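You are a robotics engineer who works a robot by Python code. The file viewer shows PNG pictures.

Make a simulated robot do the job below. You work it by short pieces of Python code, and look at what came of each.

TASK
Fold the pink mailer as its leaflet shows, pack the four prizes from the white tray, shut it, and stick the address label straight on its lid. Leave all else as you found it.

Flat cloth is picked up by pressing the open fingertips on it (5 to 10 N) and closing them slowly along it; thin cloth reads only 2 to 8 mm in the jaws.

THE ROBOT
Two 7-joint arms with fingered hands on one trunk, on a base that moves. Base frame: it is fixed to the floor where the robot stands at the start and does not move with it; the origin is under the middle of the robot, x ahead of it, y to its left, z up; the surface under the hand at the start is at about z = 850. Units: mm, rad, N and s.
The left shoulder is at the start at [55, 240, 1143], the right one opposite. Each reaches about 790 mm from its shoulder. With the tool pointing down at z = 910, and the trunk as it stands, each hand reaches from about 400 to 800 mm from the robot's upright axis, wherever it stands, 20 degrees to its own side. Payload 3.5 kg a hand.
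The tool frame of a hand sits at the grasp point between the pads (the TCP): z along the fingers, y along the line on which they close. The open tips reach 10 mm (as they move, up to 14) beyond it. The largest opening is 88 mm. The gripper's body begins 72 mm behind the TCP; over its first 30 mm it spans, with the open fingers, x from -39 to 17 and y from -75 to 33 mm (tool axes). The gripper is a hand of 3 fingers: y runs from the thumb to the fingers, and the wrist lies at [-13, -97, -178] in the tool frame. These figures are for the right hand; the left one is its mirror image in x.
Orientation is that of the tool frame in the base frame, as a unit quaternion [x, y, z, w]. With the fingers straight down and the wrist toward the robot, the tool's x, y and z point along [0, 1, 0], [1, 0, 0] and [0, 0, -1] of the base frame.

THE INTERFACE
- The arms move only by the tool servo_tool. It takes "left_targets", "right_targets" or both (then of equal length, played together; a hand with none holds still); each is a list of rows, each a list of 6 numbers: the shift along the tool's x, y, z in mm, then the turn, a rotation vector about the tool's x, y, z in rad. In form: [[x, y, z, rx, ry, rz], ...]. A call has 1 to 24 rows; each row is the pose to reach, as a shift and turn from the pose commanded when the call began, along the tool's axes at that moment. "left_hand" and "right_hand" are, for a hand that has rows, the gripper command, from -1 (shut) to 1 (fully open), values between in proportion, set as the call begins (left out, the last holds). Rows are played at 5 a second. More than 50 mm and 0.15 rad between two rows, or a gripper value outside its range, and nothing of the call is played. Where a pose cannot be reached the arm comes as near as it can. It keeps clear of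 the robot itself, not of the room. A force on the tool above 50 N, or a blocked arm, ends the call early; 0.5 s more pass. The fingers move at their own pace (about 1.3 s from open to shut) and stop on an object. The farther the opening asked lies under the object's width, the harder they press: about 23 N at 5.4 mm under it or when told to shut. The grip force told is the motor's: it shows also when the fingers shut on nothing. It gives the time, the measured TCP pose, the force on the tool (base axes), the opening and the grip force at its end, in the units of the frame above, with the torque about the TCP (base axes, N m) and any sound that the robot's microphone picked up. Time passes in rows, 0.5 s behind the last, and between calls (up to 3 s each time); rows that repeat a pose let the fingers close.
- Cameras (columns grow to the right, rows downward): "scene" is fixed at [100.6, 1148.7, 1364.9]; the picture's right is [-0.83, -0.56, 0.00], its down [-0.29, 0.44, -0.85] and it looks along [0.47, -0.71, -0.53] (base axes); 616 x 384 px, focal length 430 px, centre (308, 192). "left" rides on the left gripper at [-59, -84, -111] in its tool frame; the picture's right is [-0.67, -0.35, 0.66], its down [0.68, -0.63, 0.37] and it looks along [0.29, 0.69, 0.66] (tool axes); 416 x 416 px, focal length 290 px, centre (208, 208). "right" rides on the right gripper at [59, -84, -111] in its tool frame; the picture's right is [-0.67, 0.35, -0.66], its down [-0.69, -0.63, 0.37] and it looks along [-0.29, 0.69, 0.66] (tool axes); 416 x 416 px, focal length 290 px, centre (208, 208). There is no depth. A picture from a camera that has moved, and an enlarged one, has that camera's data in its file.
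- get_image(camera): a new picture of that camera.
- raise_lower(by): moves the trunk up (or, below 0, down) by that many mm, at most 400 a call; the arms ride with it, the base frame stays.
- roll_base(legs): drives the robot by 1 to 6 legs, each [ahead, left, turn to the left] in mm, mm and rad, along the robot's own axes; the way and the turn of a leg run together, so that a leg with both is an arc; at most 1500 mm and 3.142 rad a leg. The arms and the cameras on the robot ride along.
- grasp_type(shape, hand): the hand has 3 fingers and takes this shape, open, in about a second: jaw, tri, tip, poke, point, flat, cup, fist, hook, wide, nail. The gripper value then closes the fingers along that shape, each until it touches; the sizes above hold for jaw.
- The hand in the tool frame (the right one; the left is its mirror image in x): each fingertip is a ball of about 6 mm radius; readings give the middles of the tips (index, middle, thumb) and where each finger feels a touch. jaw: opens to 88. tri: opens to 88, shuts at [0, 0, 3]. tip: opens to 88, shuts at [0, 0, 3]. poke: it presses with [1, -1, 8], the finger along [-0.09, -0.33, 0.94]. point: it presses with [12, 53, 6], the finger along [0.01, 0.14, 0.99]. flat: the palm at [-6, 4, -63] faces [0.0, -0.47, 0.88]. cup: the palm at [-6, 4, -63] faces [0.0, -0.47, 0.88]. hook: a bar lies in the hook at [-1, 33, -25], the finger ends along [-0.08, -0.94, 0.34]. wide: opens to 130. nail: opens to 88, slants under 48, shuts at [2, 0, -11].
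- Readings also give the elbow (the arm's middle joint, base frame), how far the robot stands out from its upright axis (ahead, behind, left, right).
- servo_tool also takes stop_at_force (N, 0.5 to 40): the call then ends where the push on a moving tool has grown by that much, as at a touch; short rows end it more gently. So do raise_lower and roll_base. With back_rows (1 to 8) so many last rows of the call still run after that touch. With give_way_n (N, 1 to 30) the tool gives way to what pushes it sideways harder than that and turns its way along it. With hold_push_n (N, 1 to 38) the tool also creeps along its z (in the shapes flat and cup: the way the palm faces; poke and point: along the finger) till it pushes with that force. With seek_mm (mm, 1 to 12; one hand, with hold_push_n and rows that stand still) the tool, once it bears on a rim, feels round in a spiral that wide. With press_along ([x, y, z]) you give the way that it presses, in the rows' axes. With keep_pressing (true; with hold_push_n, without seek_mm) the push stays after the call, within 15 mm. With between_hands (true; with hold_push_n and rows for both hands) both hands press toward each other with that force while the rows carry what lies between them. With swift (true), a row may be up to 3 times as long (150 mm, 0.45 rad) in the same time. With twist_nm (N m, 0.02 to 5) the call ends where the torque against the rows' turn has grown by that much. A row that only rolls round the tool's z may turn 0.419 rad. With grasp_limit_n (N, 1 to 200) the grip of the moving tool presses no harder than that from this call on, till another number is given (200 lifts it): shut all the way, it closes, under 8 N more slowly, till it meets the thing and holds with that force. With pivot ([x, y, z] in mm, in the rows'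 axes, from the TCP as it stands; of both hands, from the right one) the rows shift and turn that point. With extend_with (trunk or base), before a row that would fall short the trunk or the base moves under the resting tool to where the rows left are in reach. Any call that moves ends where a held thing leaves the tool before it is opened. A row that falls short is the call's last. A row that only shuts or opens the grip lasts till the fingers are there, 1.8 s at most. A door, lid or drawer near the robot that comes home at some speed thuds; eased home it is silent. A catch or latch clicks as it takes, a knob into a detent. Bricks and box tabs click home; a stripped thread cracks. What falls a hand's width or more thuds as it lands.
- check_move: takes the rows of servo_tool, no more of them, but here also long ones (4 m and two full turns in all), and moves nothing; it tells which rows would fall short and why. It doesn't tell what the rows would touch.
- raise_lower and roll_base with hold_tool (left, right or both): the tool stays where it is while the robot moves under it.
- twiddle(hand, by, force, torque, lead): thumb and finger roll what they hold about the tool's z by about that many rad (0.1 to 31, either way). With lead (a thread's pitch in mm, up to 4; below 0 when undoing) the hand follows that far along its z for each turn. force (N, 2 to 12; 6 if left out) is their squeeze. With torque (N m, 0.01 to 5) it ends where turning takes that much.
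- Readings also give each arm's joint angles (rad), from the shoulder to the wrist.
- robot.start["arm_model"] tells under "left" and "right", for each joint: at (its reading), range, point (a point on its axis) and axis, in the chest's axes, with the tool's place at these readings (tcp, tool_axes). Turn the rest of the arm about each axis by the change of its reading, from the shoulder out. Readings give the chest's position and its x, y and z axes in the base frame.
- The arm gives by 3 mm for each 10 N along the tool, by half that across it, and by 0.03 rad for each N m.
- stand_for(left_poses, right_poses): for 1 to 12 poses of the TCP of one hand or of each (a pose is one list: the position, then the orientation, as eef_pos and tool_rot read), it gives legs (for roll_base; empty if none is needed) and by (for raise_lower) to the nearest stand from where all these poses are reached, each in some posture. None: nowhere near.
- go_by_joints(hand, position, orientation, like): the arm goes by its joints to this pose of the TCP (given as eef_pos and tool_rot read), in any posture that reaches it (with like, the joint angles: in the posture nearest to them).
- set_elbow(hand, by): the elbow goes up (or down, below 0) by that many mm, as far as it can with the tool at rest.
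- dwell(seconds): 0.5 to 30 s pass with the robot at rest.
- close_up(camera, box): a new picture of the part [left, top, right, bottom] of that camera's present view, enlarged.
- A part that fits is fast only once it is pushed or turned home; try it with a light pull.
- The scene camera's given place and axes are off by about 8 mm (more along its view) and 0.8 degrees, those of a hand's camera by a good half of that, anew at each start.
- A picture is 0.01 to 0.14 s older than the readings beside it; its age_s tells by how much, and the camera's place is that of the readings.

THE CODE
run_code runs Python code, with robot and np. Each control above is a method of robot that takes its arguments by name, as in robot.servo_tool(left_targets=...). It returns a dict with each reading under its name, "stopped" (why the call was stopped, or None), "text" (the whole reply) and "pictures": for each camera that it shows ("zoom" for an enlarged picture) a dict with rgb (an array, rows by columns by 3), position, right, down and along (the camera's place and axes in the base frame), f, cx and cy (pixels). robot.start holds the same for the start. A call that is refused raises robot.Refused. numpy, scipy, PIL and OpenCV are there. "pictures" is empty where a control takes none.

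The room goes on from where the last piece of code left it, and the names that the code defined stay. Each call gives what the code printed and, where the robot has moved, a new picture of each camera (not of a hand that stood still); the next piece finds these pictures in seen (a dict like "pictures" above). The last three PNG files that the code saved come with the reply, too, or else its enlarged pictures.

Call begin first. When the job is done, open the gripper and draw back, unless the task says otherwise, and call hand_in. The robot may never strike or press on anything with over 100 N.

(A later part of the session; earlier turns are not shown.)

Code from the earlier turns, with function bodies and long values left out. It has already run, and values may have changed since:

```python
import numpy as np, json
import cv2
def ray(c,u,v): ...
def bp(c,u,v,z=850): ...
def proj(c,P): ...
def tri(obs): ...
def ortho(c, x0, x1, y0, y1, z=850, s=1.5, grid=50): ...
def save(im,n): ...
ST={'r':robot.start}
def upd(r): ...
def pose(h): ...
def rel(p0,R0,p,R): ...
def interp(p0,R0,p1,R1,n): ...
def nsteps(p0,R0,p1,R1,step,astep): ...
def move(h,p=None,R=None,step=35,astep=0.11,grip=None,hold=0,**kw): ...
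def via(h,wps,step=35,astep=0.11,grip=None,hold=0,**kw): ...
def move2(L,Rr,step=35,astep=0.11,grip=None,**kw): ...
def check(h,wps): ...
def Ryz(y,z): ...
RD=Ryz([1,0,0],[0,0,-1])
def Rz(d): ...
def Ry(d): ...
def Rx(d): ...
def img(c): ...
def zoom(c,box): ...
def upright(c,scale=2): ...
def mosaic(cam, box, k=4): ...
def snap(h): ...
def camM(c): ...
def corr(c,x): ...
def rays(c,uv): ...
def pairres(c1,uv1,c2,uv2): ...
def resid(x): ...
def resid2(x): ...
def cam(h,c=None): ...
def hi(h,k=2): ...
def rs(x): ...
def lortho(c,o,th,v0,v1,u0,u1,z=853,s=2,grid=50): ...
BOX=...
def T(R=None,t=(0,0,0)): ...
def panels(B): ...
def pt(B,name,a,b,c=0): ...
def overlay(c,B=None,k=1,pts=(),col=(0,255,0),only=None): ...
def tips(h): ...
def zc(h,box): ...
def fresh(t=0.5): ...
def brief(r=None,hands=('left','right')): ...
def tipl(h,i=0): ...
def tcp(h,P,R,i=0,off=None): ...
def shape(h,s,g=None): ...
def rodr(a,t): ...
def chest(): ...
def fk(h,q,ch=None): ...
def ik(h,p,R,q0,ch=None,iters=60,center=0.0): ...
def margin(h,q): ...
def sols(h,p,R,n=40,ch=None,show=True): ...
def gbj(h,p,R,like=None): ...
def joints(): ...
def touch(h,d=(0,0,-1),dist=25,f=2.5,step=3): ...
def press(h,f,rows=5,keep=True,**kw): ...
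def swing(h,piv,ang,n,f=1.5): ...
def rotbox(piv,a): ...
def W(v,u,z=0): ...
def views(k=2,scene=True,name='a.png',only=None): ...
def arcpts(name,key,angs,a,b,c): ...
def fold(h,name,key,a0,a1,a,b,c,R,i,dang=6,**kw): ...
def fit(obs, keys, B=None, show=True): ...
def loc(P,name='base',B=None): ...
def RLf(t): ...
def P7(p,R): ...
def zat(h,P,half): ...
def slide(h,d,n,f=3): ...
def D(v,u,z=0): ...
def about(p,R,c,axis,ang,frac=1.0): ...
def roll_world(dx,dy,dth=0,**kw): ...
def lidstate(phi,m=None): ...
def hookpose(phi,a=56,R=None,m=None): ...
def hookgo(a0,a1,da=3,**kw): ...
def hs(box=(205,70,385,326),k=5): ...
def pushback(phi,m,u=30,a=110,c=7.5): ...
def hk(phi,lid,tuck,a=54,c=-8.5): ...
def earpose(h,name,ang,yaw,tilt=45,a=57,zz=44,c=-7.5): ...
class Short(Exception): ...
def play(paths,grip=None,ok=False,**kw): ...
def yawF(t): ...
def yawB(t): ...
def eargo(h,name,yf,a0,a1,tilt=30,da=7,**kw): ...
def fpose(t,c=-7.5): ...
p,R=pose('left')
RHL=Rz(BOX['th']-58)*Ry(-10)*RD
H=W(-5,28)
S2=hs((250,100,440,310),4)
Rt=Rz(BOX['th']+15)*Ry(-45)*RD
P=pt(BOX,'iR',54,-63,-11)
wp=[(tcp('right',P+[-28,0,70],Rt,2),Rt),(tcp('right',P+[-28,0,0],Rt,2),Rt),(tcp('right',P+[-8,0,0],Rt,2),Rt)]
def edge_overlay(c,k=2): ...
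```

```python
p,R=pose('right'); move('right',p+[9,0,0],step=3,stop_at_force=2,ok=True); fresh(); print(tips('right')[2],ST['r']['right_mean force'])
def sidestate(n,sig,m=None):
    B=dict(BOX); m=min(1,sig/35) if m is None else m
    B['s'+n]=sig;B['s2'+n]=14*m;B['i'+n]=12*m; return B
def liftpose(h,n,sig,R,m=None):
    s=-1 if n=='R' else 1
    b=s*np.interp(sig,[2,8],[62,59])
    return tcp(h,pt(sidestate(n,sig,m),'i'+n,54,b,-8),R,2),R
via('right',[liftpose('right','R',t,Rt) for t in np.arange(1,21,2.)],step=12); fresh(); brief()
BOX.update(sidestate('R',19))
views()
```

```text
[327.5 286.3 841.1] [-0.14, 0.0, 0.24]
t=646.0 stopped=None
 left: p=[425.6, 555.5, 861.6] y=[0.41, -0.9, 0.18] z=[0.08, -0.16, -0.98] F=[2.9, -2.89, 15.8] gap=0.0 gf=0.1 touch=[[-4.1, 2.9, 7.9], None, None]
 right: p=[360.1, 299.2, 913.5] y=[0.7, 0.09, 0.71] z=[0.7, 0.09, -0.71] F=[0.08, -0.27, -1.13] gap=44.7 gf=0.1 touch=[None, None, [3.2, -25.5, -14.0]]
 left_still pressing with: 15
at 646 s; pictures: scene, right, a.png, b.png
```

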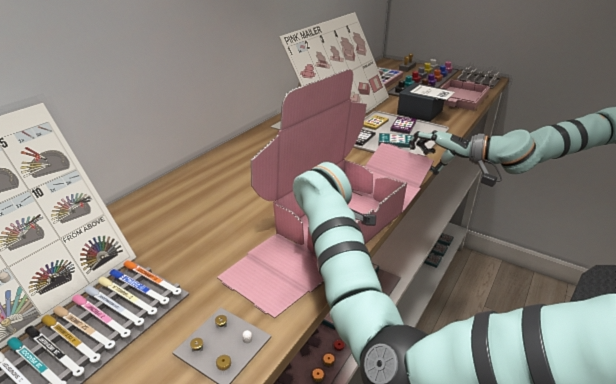

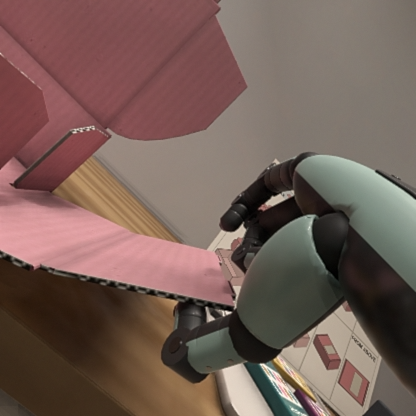

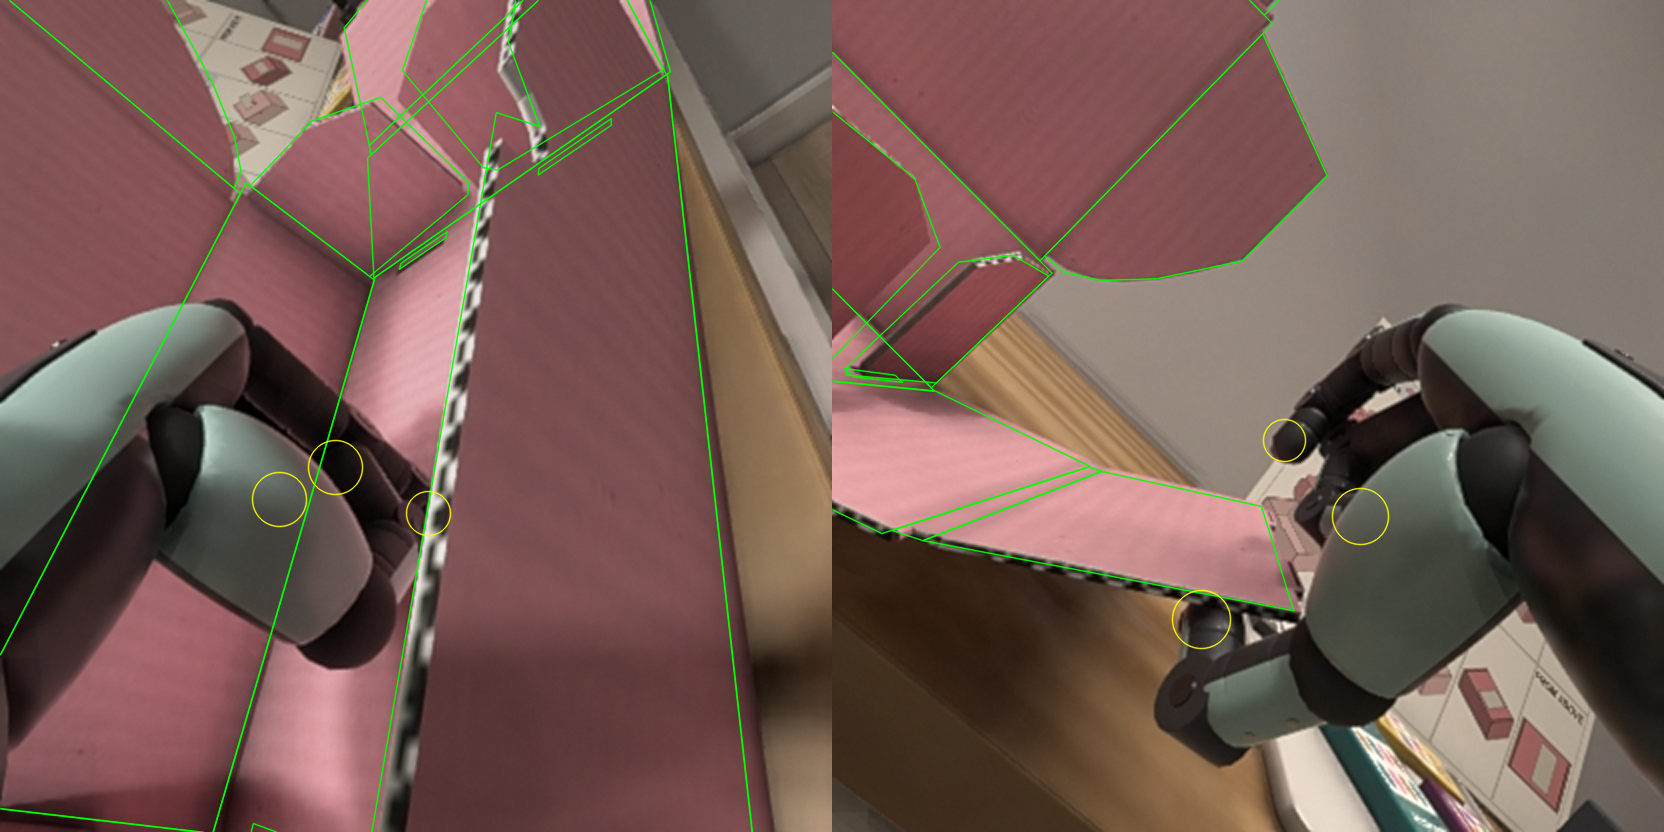

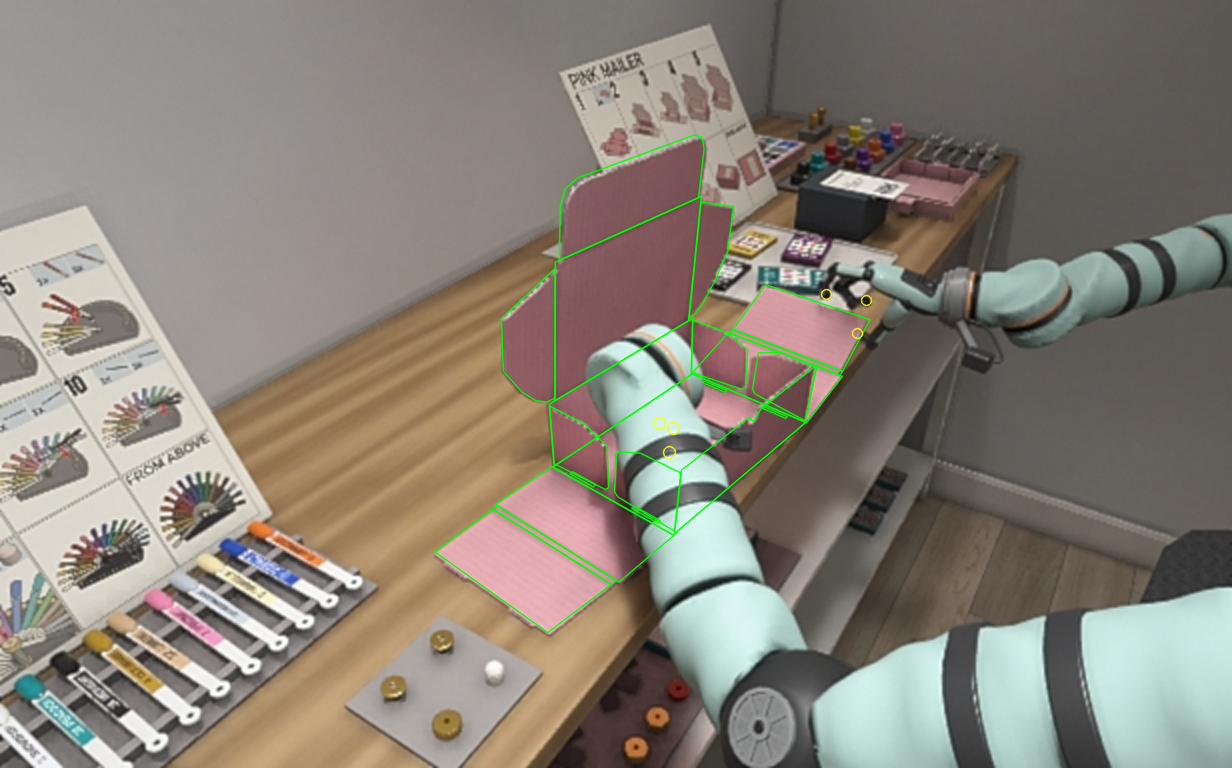

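```python
via('right',[liftpose('right','R',t,Rt) for t in np.arange(21,69,3.)],step=14); fresh(); brief()
BOX.update(sidestate('R',66))
c1=overlay(cam('right'),k=2,pts=tips('right'))
via('right',[liftpose('right','R',66-35*(1-m),Rt,m=m) for m in np.linspace(1,0,10)[1:]]+[liftpose('right','R',24,Rt,m=0)],step=16); fresh()
BOX.update(sidestate('R',35,0))
p,R=pose('right'); move('right',p+D(-55,-15,0)); fresh()
save(np.hstack([c1,overlay(cam('right'),k=2,pts=tips('right'))]),'a.png')
S2=hs((300,110,454,240),4); save(overlay(S2),'b.png')
```

```text
t=651.0 stopped=None
 left: p=[423.5, 557.7, 860.3] y=[0.41, -0.9, 0.18] z=[0.07, -0.16, -0.98] F=[-3.4, 4.38, 17.1] gap=0.0 gf=0.1 touch=[[-3.8, 6.0, 8.7], None, None]
 right: p=[375.3, 385.1, 993.0] y=[0.7, 0.08, 0.71] z=[0.7, 0.09, -0.71] F=[-0.15, -0.65, 0.22] gap=44.7 gf=0.1 touch=[None, None, [5.8, -26.0, -6.7]]
 left_still pressing with: 15
at 655 s; pictures: scene, right, a.png, b.png
```

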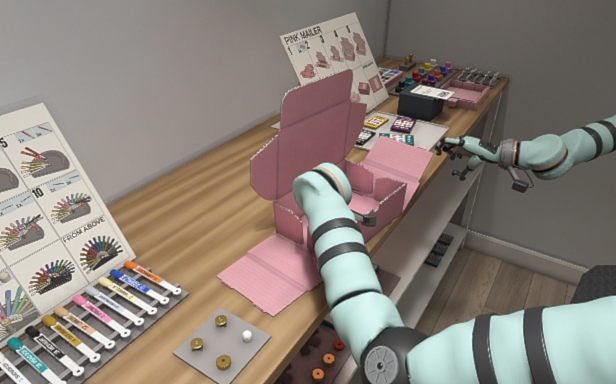

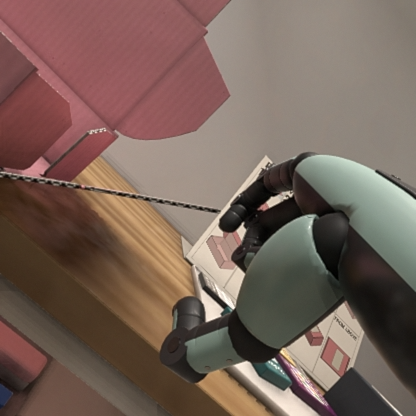

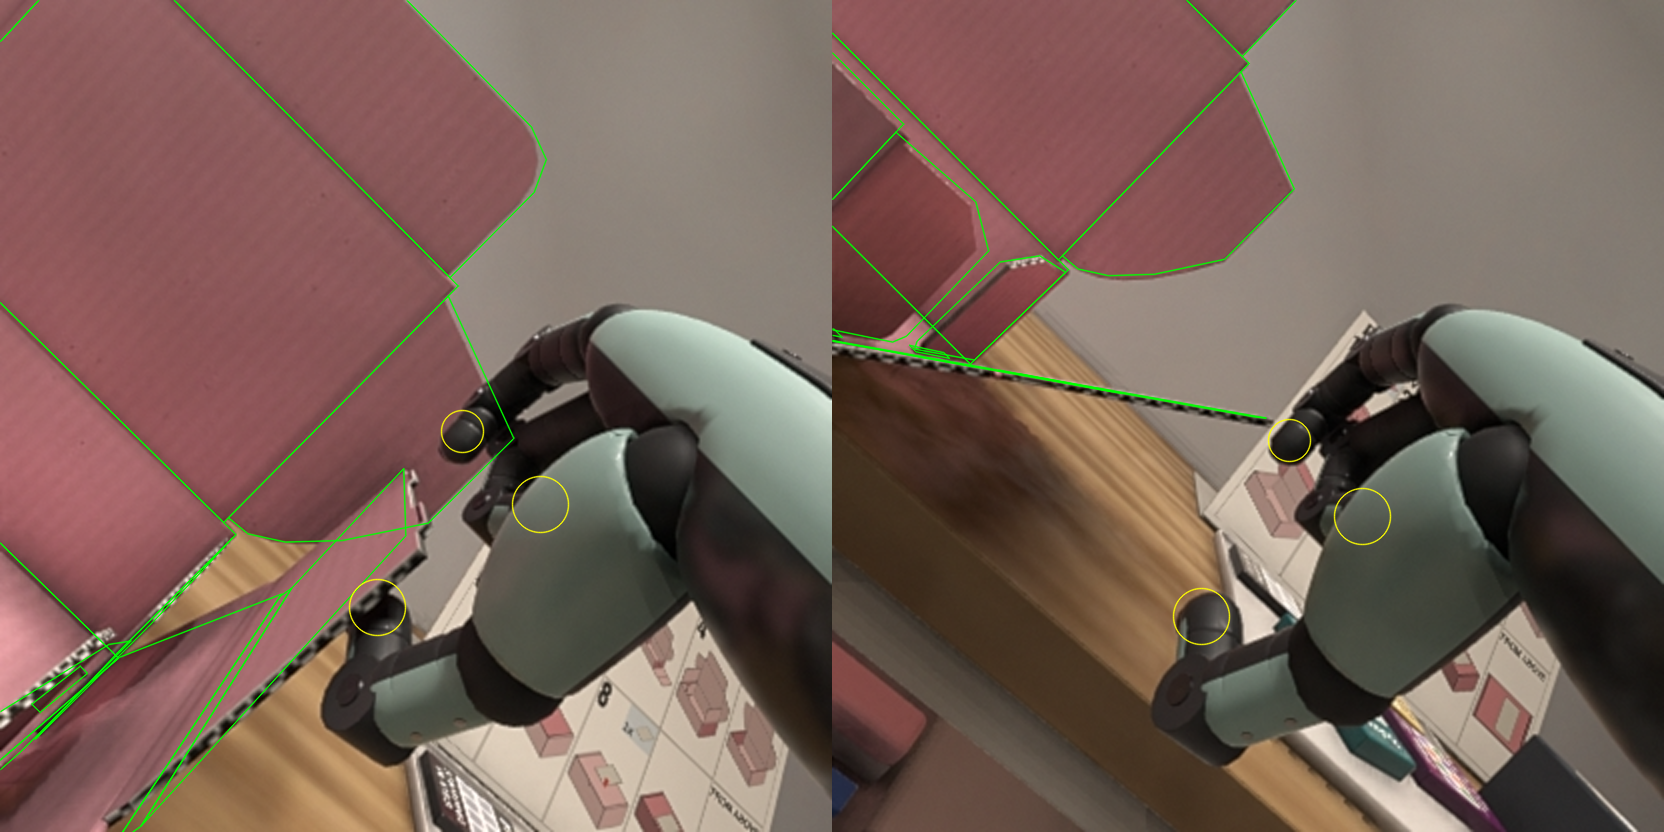

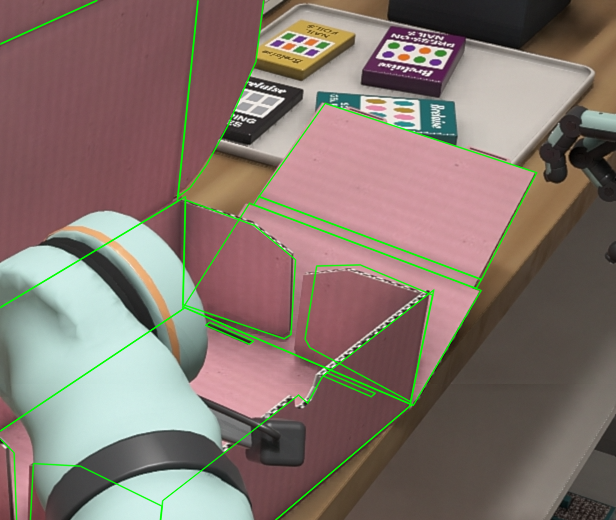

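```python
via('right',[liftpose('right','R',25,Rt,m=0)]+[liftpose('right','R',31+35*m,Rt,m=m) for m in np.linspace(0,1,10)]+[liftpose('right','R',t,Rt) for t in (70,74,78)],step=14); fresh(); brief(hands=['right'])
BOX.update(sidestate('R',78))
c1=overlay(cam('right'),k=2,pts=tips('right'))
S2=hs((300,70,454,240),4); save(overlay(S2),'b.png')
save(np.hstack([c1,overlay(cam('left'),k=2,pts=tips('right'))]),'a.png')
```

```text
t=660.2 stopped=None
 right: p=[376.6, 413.0, 997.9] y=[0.7, 0.09, 0.71] z=[0.7, 0.1, -0.7] F=[-0.19, 0.03, -0.18] gap=43.7 gf=0.0 touch=None
 left_still pressing with: 15
at 660 s; pictures: scene, right, b.png, a.png
```

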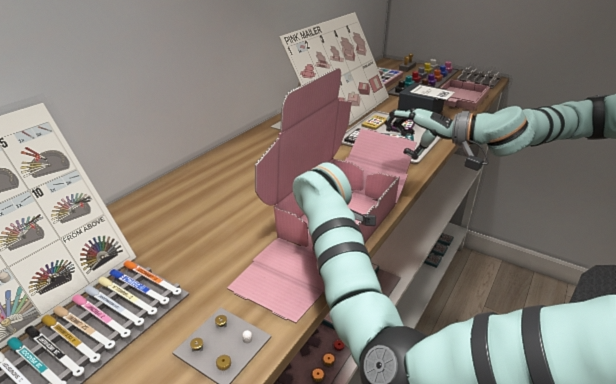

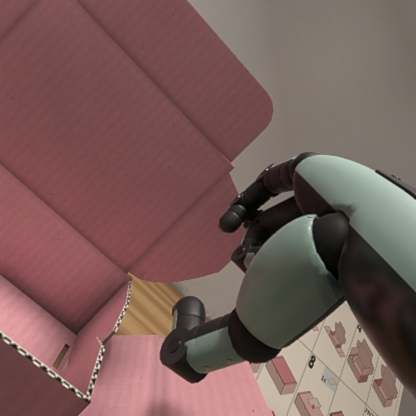

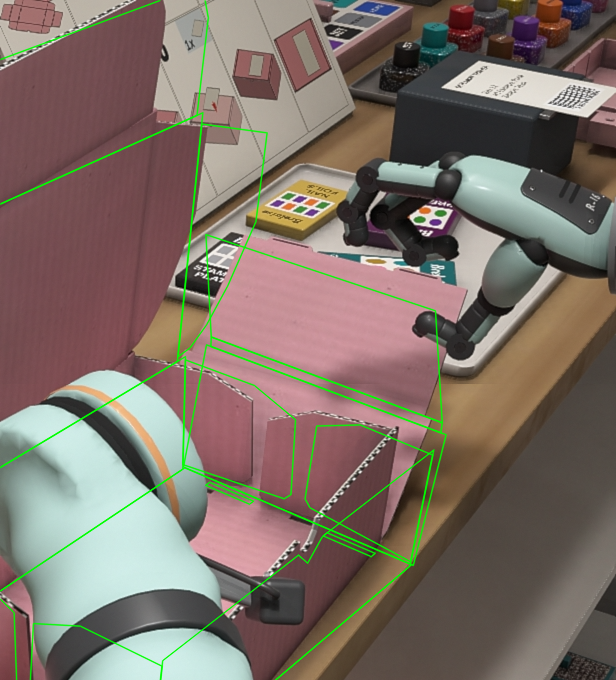

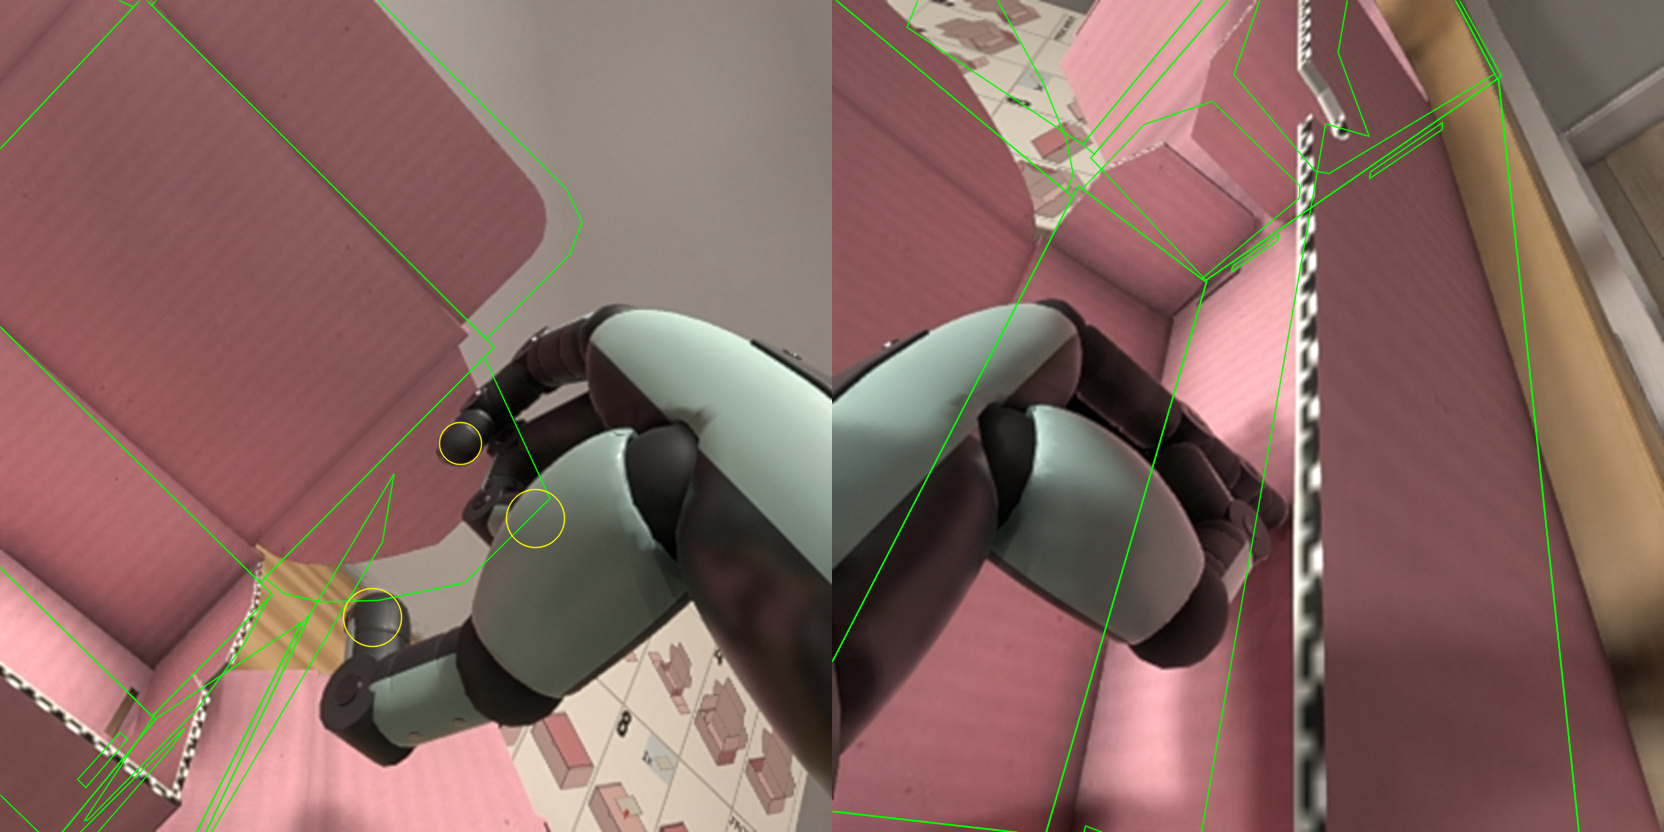

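```python
p,R=pose('right'); move('right',p+[-60,-50,20]); fresh()
S2=hs((215,60,440,330),4); save(S2['rgb'],'b.png')
cr=cam('right'); save(cv2.resize(cr['rgb'],None,fx=2,fy=2,interpolation=cv2.INTER_CUBIC),'a.png')
```

```text
at 662 s; pictures: scene, right, b.png, a.png
```

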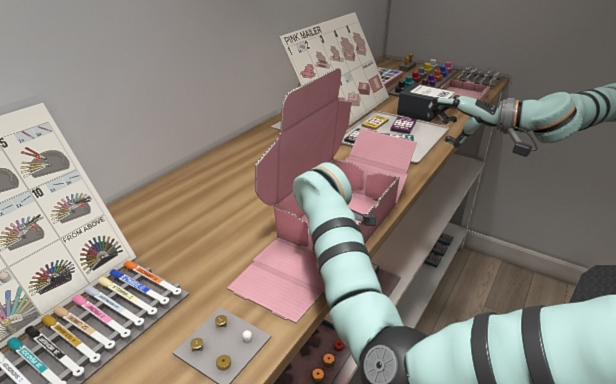

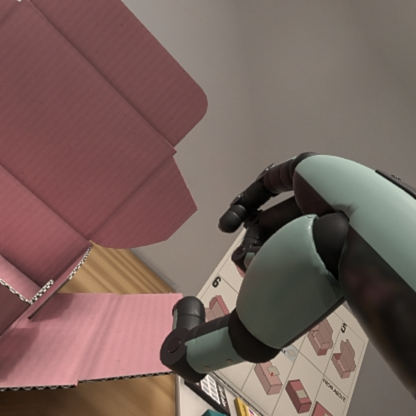

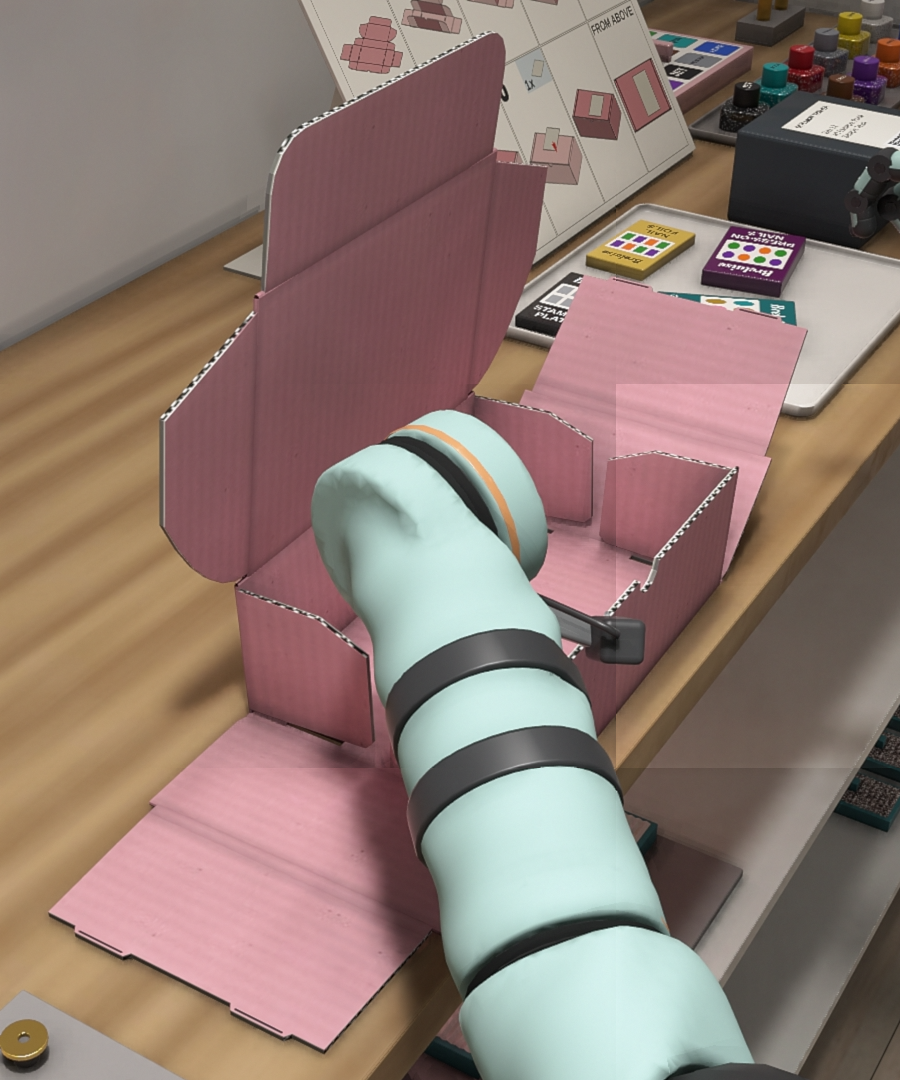

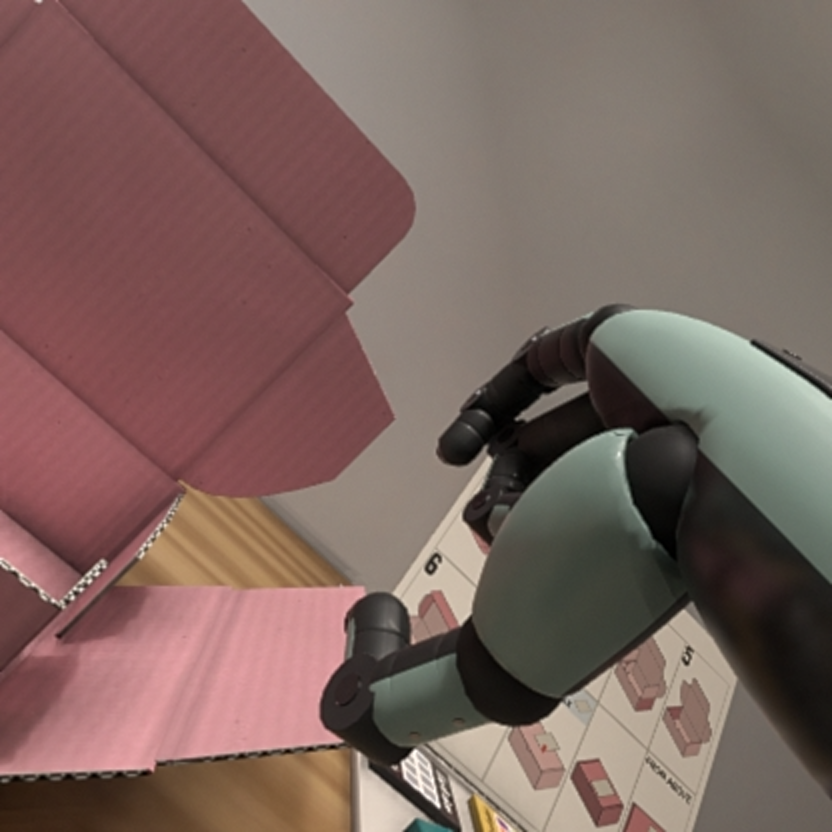

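```python
BOX.update(sidestate('R',45,0)); BOX['th']=0
fit([(S2,1,'iL',(70.5,-68),(50,913)),(S2,1,'iL',(70.5,68),(325,1049)),(S2,1,'sL',(74.5,-75),(151,802)),(S2,1,'back',(72,112.5),(237,585)),(S2,1,'back',(72,-112.5),(476,396)),(S2,1,'eBL',(70,-54),(367,656)),(S2,1,'eBR',(70,54),(593,438)),(S2,1,'eFR',(70,-54),(609,460)),(S2,1,'front',(73,112.5),(736,468)),(S2,1,'front',(73,-10),(637,582)),
(S2,1,'lid',(144,105),(257,296)),(S2,1,'lid',(144,-105),(497,150)),(S2,1,'wingL',(63,-115),(163,418)),(S2,1,'iR',(70.5,68),(585,276)),(S2,1,'iR',(70.5,-68),(807,329)),(S2,1,'sR',(74.5,-75),(770,458)),(S2,1,'sR',(74.5,75),(524,390)),(cr,2,'sR',(74.5,-75),(155,768)),(cr,2,'iR',(70.5,68),(362,588)),(cr,2,'wingR',(63,115),(394,416)),(cr,2,'lid',(144,-105),(353,303))],['x','y','th','front','back','lid','sR','s2R','eBL','eBR','eFR'])
print(loc(tips('left')[0]))
for z in (10,70): print(loc(pt(BOX,'lid',z,-105)))
```

```text
{'x': np.float64(429.7), 'y': np.float64(525.0), 'th': np.float64(1.3), 'front': np.float64(88.6), 'back': np.float64(86.1), 'lid': np.float64(8.6), 'sR': np.float64(41.5), 's2R': np.float64(2.1), 'eBL': np.float64(91.0), 'eBR': np.float64(82.2), 'eFR': np.float64(91.5)} res [-0.2  0.3 -0.6  0.7 -0.3  0.5 -0.4  0.9 -1.5 -2.1  0.7  0.7  0.7  0.5 -0.4 -0.4  0.6 -1.5  0.3 -1.6 -0.6  2.3 -0.5  0.5 -0.3  2.1 -0.3 -0.8 -0.2
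 -0.4  0.3 -0.7  1.1 -0.9 -2.2  0.3  0.9  0.7  0.6  1.8 -0.4  0.5]
[-4.2 28.5  6.9]
[  78.1 -105.    81.8]
[  73.2 -105.   141.6]
at 662 s; pictures: none, as the robot has not moved
```

```python
move('right',[300,260,1060],Rz(45)*Ry(-35)*RD); shape('right','jaw',0.0); print(ST['r']['right_fingertips'])
x,y,hd=ST['r']['robot x, y, heading']
roll_world(-75-x,520-y,0-hd,hold_tool='left'); brief(); joints()
def sgn(n): return 1 if n=='L' else -1
def HS(h,tilt,yaw=90): return Rz(BOX['th']+(yaw if h=='right' else -yaw))*Ry(-tilt)*RD
def fing(h): return (tipl(h,0)+tipl(h,1))/2
def rollstate(n,sig,tau):
    B=dict(BOX); B['s'+n]=sig; B['s2'+n]=tau*0.52; B['i'+n]=tau*0.48; return B
def rollpose(h,n,sig,tau,a,tilt,c=-7.8,off=None,yaw=90):
    R=HS(h,tilt,yaw); return tcp(h,pt(rollstate(n,sig,tau),'i'+n,a,0,c),R,off=fing(h) if off is None else off),R
seq=[rollpose('right','R',30,0,62,54),rollpose('right','R',60,15,60,48),rollpose('right','R',90,26,58,35),rollpose('right','R',90,90,52,5),rollpose('right','R',90,180,45,0)]
for p,R in seq[::2]: print(p); sols('right',p,R)
```

```text
[[5.5, 27.8, 3.9], [-8.9, 28.4, 3.5], [0.7, -27.5, 2.7]]
  roll None [-66.9, 526.9, 0.004]
t=672.1 stopped=None
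 left: p=[426.8, 557.4, 860.6] y=[0.41, -0.9, 0.18] z=[0.07, -0.16, -0.98] F=[-2.58, -1.5, 16.08] gap=0.0 gf=0.0 touch=[[-2.9, 6.2, 9.1], None, None]
 right: p=[436.1, 266.6, 1059.4] y=[0.5, 0.65, 0.57] z=[0.35, 0.45, -0.82] F=[0.1, -0.16, 0.21] gap=43.0 gf=0.0 touch=None
 left_still pressing with: 15
left [0.749, 0.525, -0.574, 1.775, -2.48, 1.325, 2.487] elbow [189.9, 873.9, 939.3]
right [1.44, 1.761, -1.477, 1.983, -0.047, 0.435, 1.436] elbow [82.5, 5.4, 1227.4]
[434.  263.7 895.9]
   [0.91, 1.0, -1.03, 0.91, -0.71, 1.88, 0.57] margin 0.88 elbow [ 188.8   77.1 1037.8]
   [0.74, 0.85, -0.49, 0.9, -1.19, 1.98, 0.72] margin 0.87 elbow [174.6  93.9 992.8]
   [1.21, 1.05, -1.74, 0.92, -2.13, -1.93, -1.61] margin 0.73 elbow [ 218.6   84.9 1089.4]
   [0.7, 0.54, 0.21, 0.9, 2.86, -2.38, -0.66] margin 0.00 elbow [178.4 150.7 944.7]
[430.8 405.1 974.8]
   [0.83, 0.83, -0.45, 1.54, -1.41, 1.41, 1.6] margin 0.97 elbow [ 194.   102.9 1005.9]
   [1.16, 1.12, -1.1, 1.56, -0.71, 1.07, 1.35] margin 0.96 elbow [ 208.9   70.3 1108.2]
   [0.75, 0.54, -0.09, 1.53, 2.35, -1.79, -0.46] margin 0.52 elbow [191.6 160.6 950.8]
   [1.8, 1.11, -2.09, 1.56, -2.42, -1.07, -1.85] margin 0.44 elbow [ 239.1  110.  1226.4]
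   [0.93, 0.97, -0.69, 1.55, 2.69, -1.24, -0.91] margin 0.17 elbow [ 198.4   82.2 1045.5]
[431.  396.1 884.8]
   [1.1, 0.92, -0.94, 1.58, -1.76, 1.35, 1.89] margin 0.93 elbow [ 231.2  108.8 1066. ]
   [1.58, 1.03, -1.68, 1.59, -1.07, 0.87, 1.8] margin 0.89 elbow [ 253.7  118.4 1175.7]
   [0.92, 0.73, -0.58, 1.57, 2.03, -1.68, -0.35] margin 0.84 elbow [ 218.1  134.4 1004.1]
   [1.19, 0.96, -1.09, 1.59, 2.2, -1.23, -0.56] margin 0.66 elbow [ 235.9  105.1 1089.8]
   [0.79, 0.07, 0.18, 1.56, 2.64, 2.81, 0.74] margin 0.05 elbow [197.  291.  919.4]
   [1.97, -0.37, 2.3, 1.58, 1.24, 2.14, -0.06] margin 0.03 elbow [ 241.9  477.2 1158.8]
   [2.09, 0.74, -2.55, 1.57, -2.56, -0.71, -1.83] margin 0.02 elbow [ 274.9  218.6 1278.9]
   [1.94, -0.39, 2.25, 1.58, -0.36, -2.18, -1.68] margin 0.01 elbow [ 240.   479.3 1151.3]
at 672 s; pictures: scene, right
```

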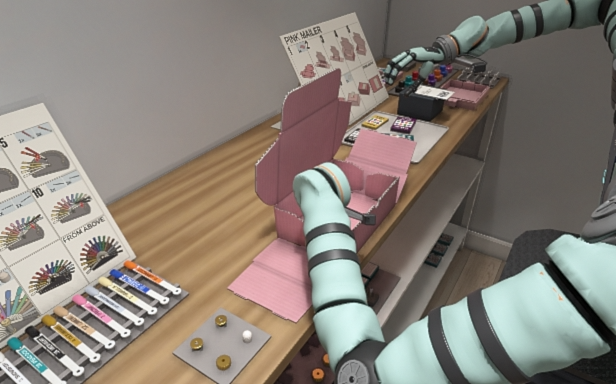

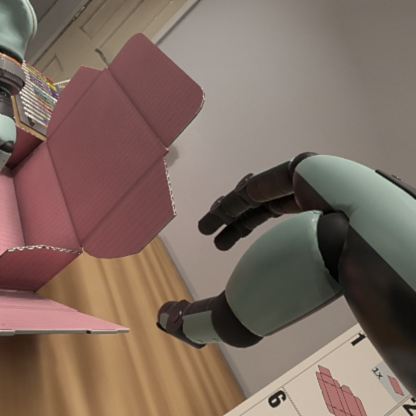

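```python
h='right'
p0,R0=rollpose(h,'R',41,0,62,46,c=-11)
wp=[(p0+D(0,-40,90),R0),(p0+D(0,-25,3),R0)]
A=[rollpose(h,'R',41+33*m,26*m,62-3*m,46-8*m,c=-11+3*m) for m in np.linspace(0,1,9)]+[rollpose(h,'R',t,26,59,36) for t in (78,82)]
print(p0,check(h,wp+A[::2]))
via(h,wp); fresh(); joints(); print(tips(h))
via(h,A[:3],step=8); fresh(); brief(hands=[h])
via(h,A[3:],step=12); fresh(); brief()
BOX.update(rollstate('R',82,26))
views()
```

```text
[433.8 273.5 919.5] every row is in reach
right fingertips at the last pose, as now bent (base frame): [[426.0, 410.0, 990.0], [440.0, 411.0, 990.0], [432.0, 365.0, 957.0]]
left [0.749, 0.525, -0.574, 1.777, -2.482, 1.326, 2.487] elbow [189.9, 873.9, 939.3]
right [1.14, 1.196, -1.431, 1.077, -0.457, 1.744, 0.559] elbow [194.5, 58.5, 1107.8]
[[428.5 268.4 939.9]
 [442.9 268.8 940.6]
 [434.  229.2 900.9]]
t=678.2 stopped=None
 right: p=[435.0, 295.3, 940.5] y=[-0.02, 0.72, 0.7] z=[-0.02, 0.7, -0.72] F=[0.24, -0.25, -0.13] gap=43.0 gf=0.0 touch=[None, [-9.0, 45.3, -4.1], None]
 left_still pressing with: 15
t=681.9 stopped=None
 left: p=[426.9, 557.7, 860.6] y=[0.41, -0.9, 0.18] z=[0.07, -0.16, -0.98] F=[-2.99, -0.09, 16.38] gap=0.0 gf=0.0 touch=[[-2.5, 7.1, 9.2], None, None]
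 right: p=[431.2, 385.4, 977.3] y=[-0.02, 0.81, 0.59] z=[-0.02, 0.59, -0.81] F=[0.22, -0.32, -0.14] gap=43.7 gf=0.1 touch=[None, [-8.9, 41.4, -0.5], None]
 left_still pressing with: 15
at 682 s; pictures: scene, right, a.png, b.png
```

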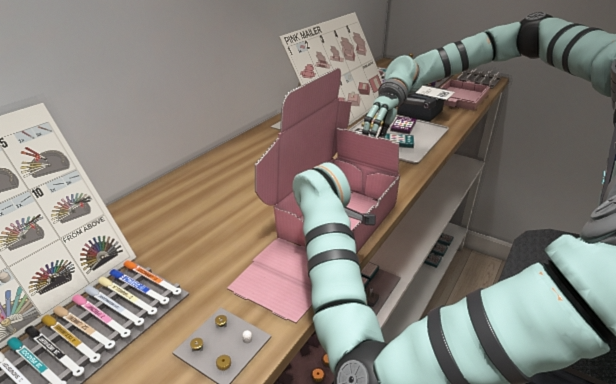

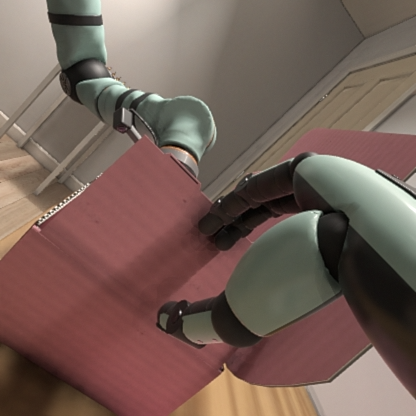

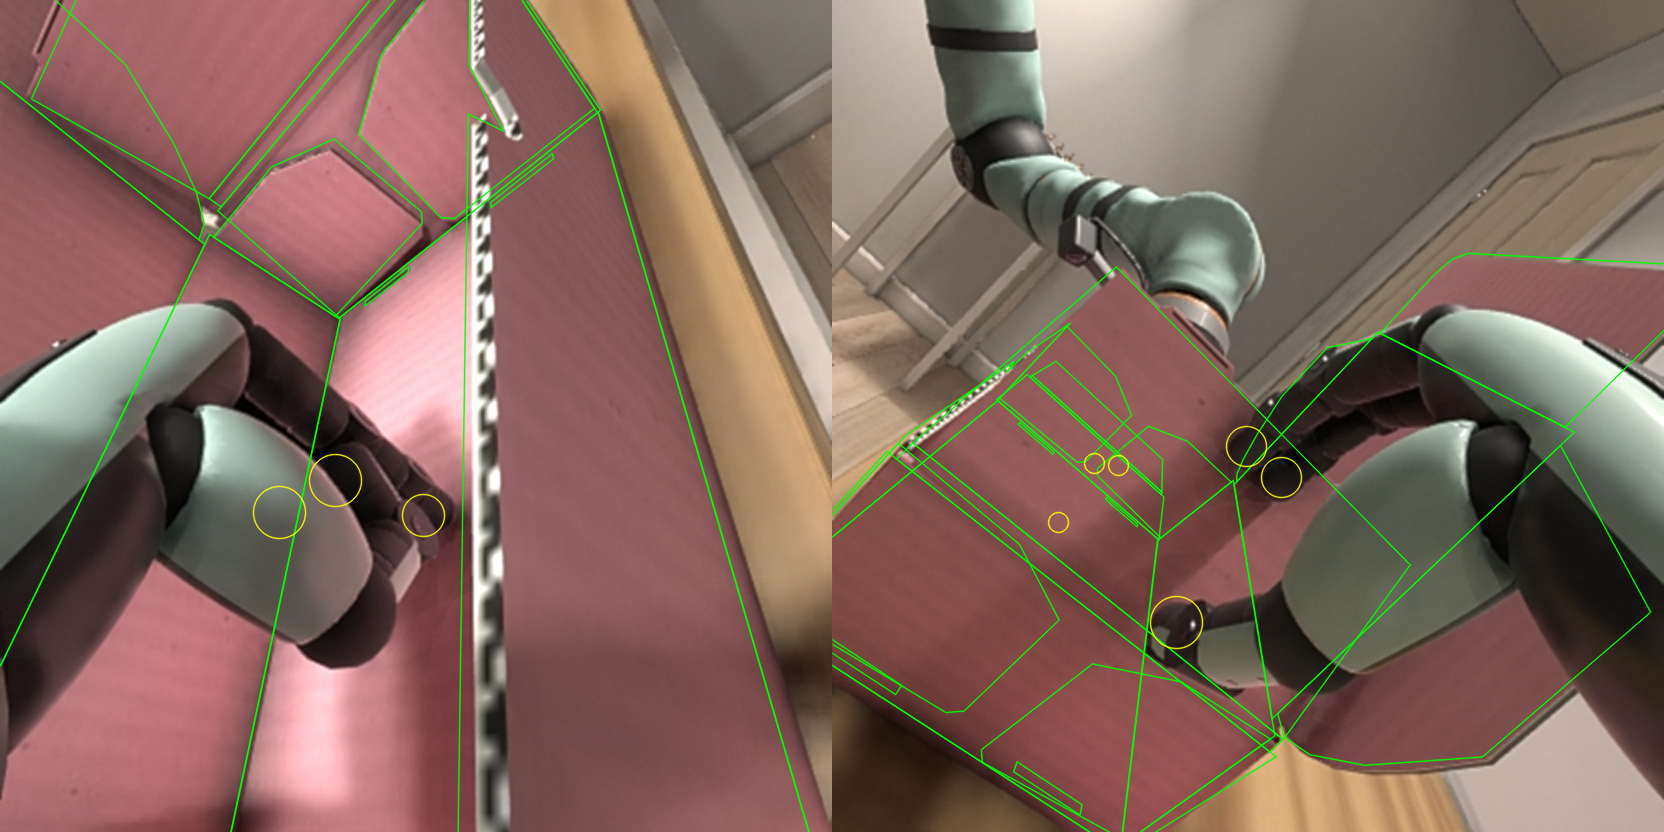

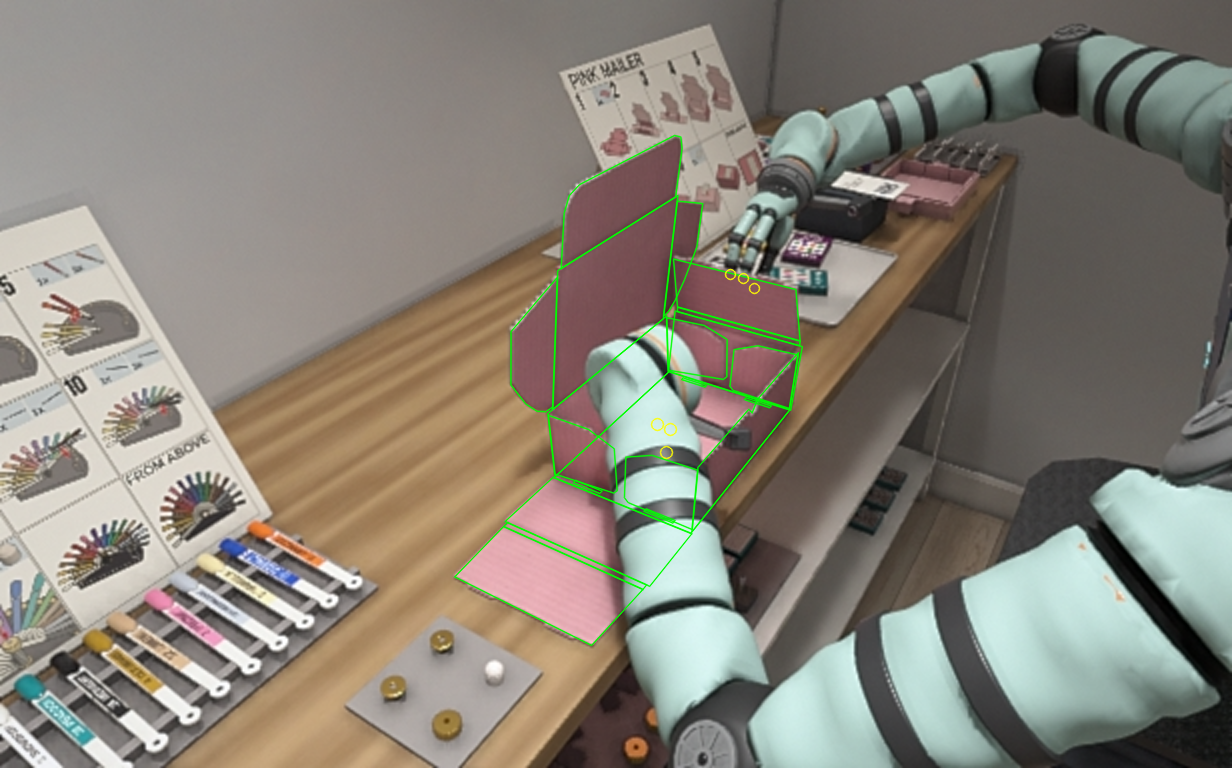

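```python
move(h,grip=0.45,hold=3); fresh(); print(ST['r']['right_fingertips'],ST['r']['right_finger_gap'])
def tiltB(t): return np.interp(t,[26,60,90,120],[36,20,6,0])
def aB(t): return np.interp(t,[26,90,130,180],[59,53,49,46])
def rollgo(h,n,t0,t1,sig=90,da=6,**kw):
    fresh(); ts=np.linspace(t0,t1,int(np.ceil(abs(t1-t0)/da))+1)[1:]
    via(h,[rollpose(h,n,sig,t,aB(t),tiltB(t)) for t in ts],step=12,**kw); r=fresh()
    BOX.update(rollstate(n,sig,t1)); print(t1,'F',r[h+'_mean force'],r.get(h+'_touch'),'thumb',loc(tips(h)[2]))
rollgo(h,'R',24,45); rollgo(h,'R',45,70); rollgo(h,'R',70,92)
views()
```

```text
[[4.3, 37.3, 3.1], [-8.8, 37.7, 4.0], [-0.1, -38.0, 2.5]] 64.0
45 F [-0.14, -0.26, 1.86] [[8.5, 40.6, 9.6], None, None] thumb [  -1.3 -144.    92.9]
70 F [0.61, -0.6, 1.35] [None, [-6.8, 37.8, 10.5], None] thumb [  -3.9 -134.9   85. ]
92 F [0.3, 0.83, 1.73] [None, [-7.6, 39.2, 9.4], None] thumb [  -1.5 -133.7   77.5]
at 691 s; pictures: scene, right, a.png, b.png
```

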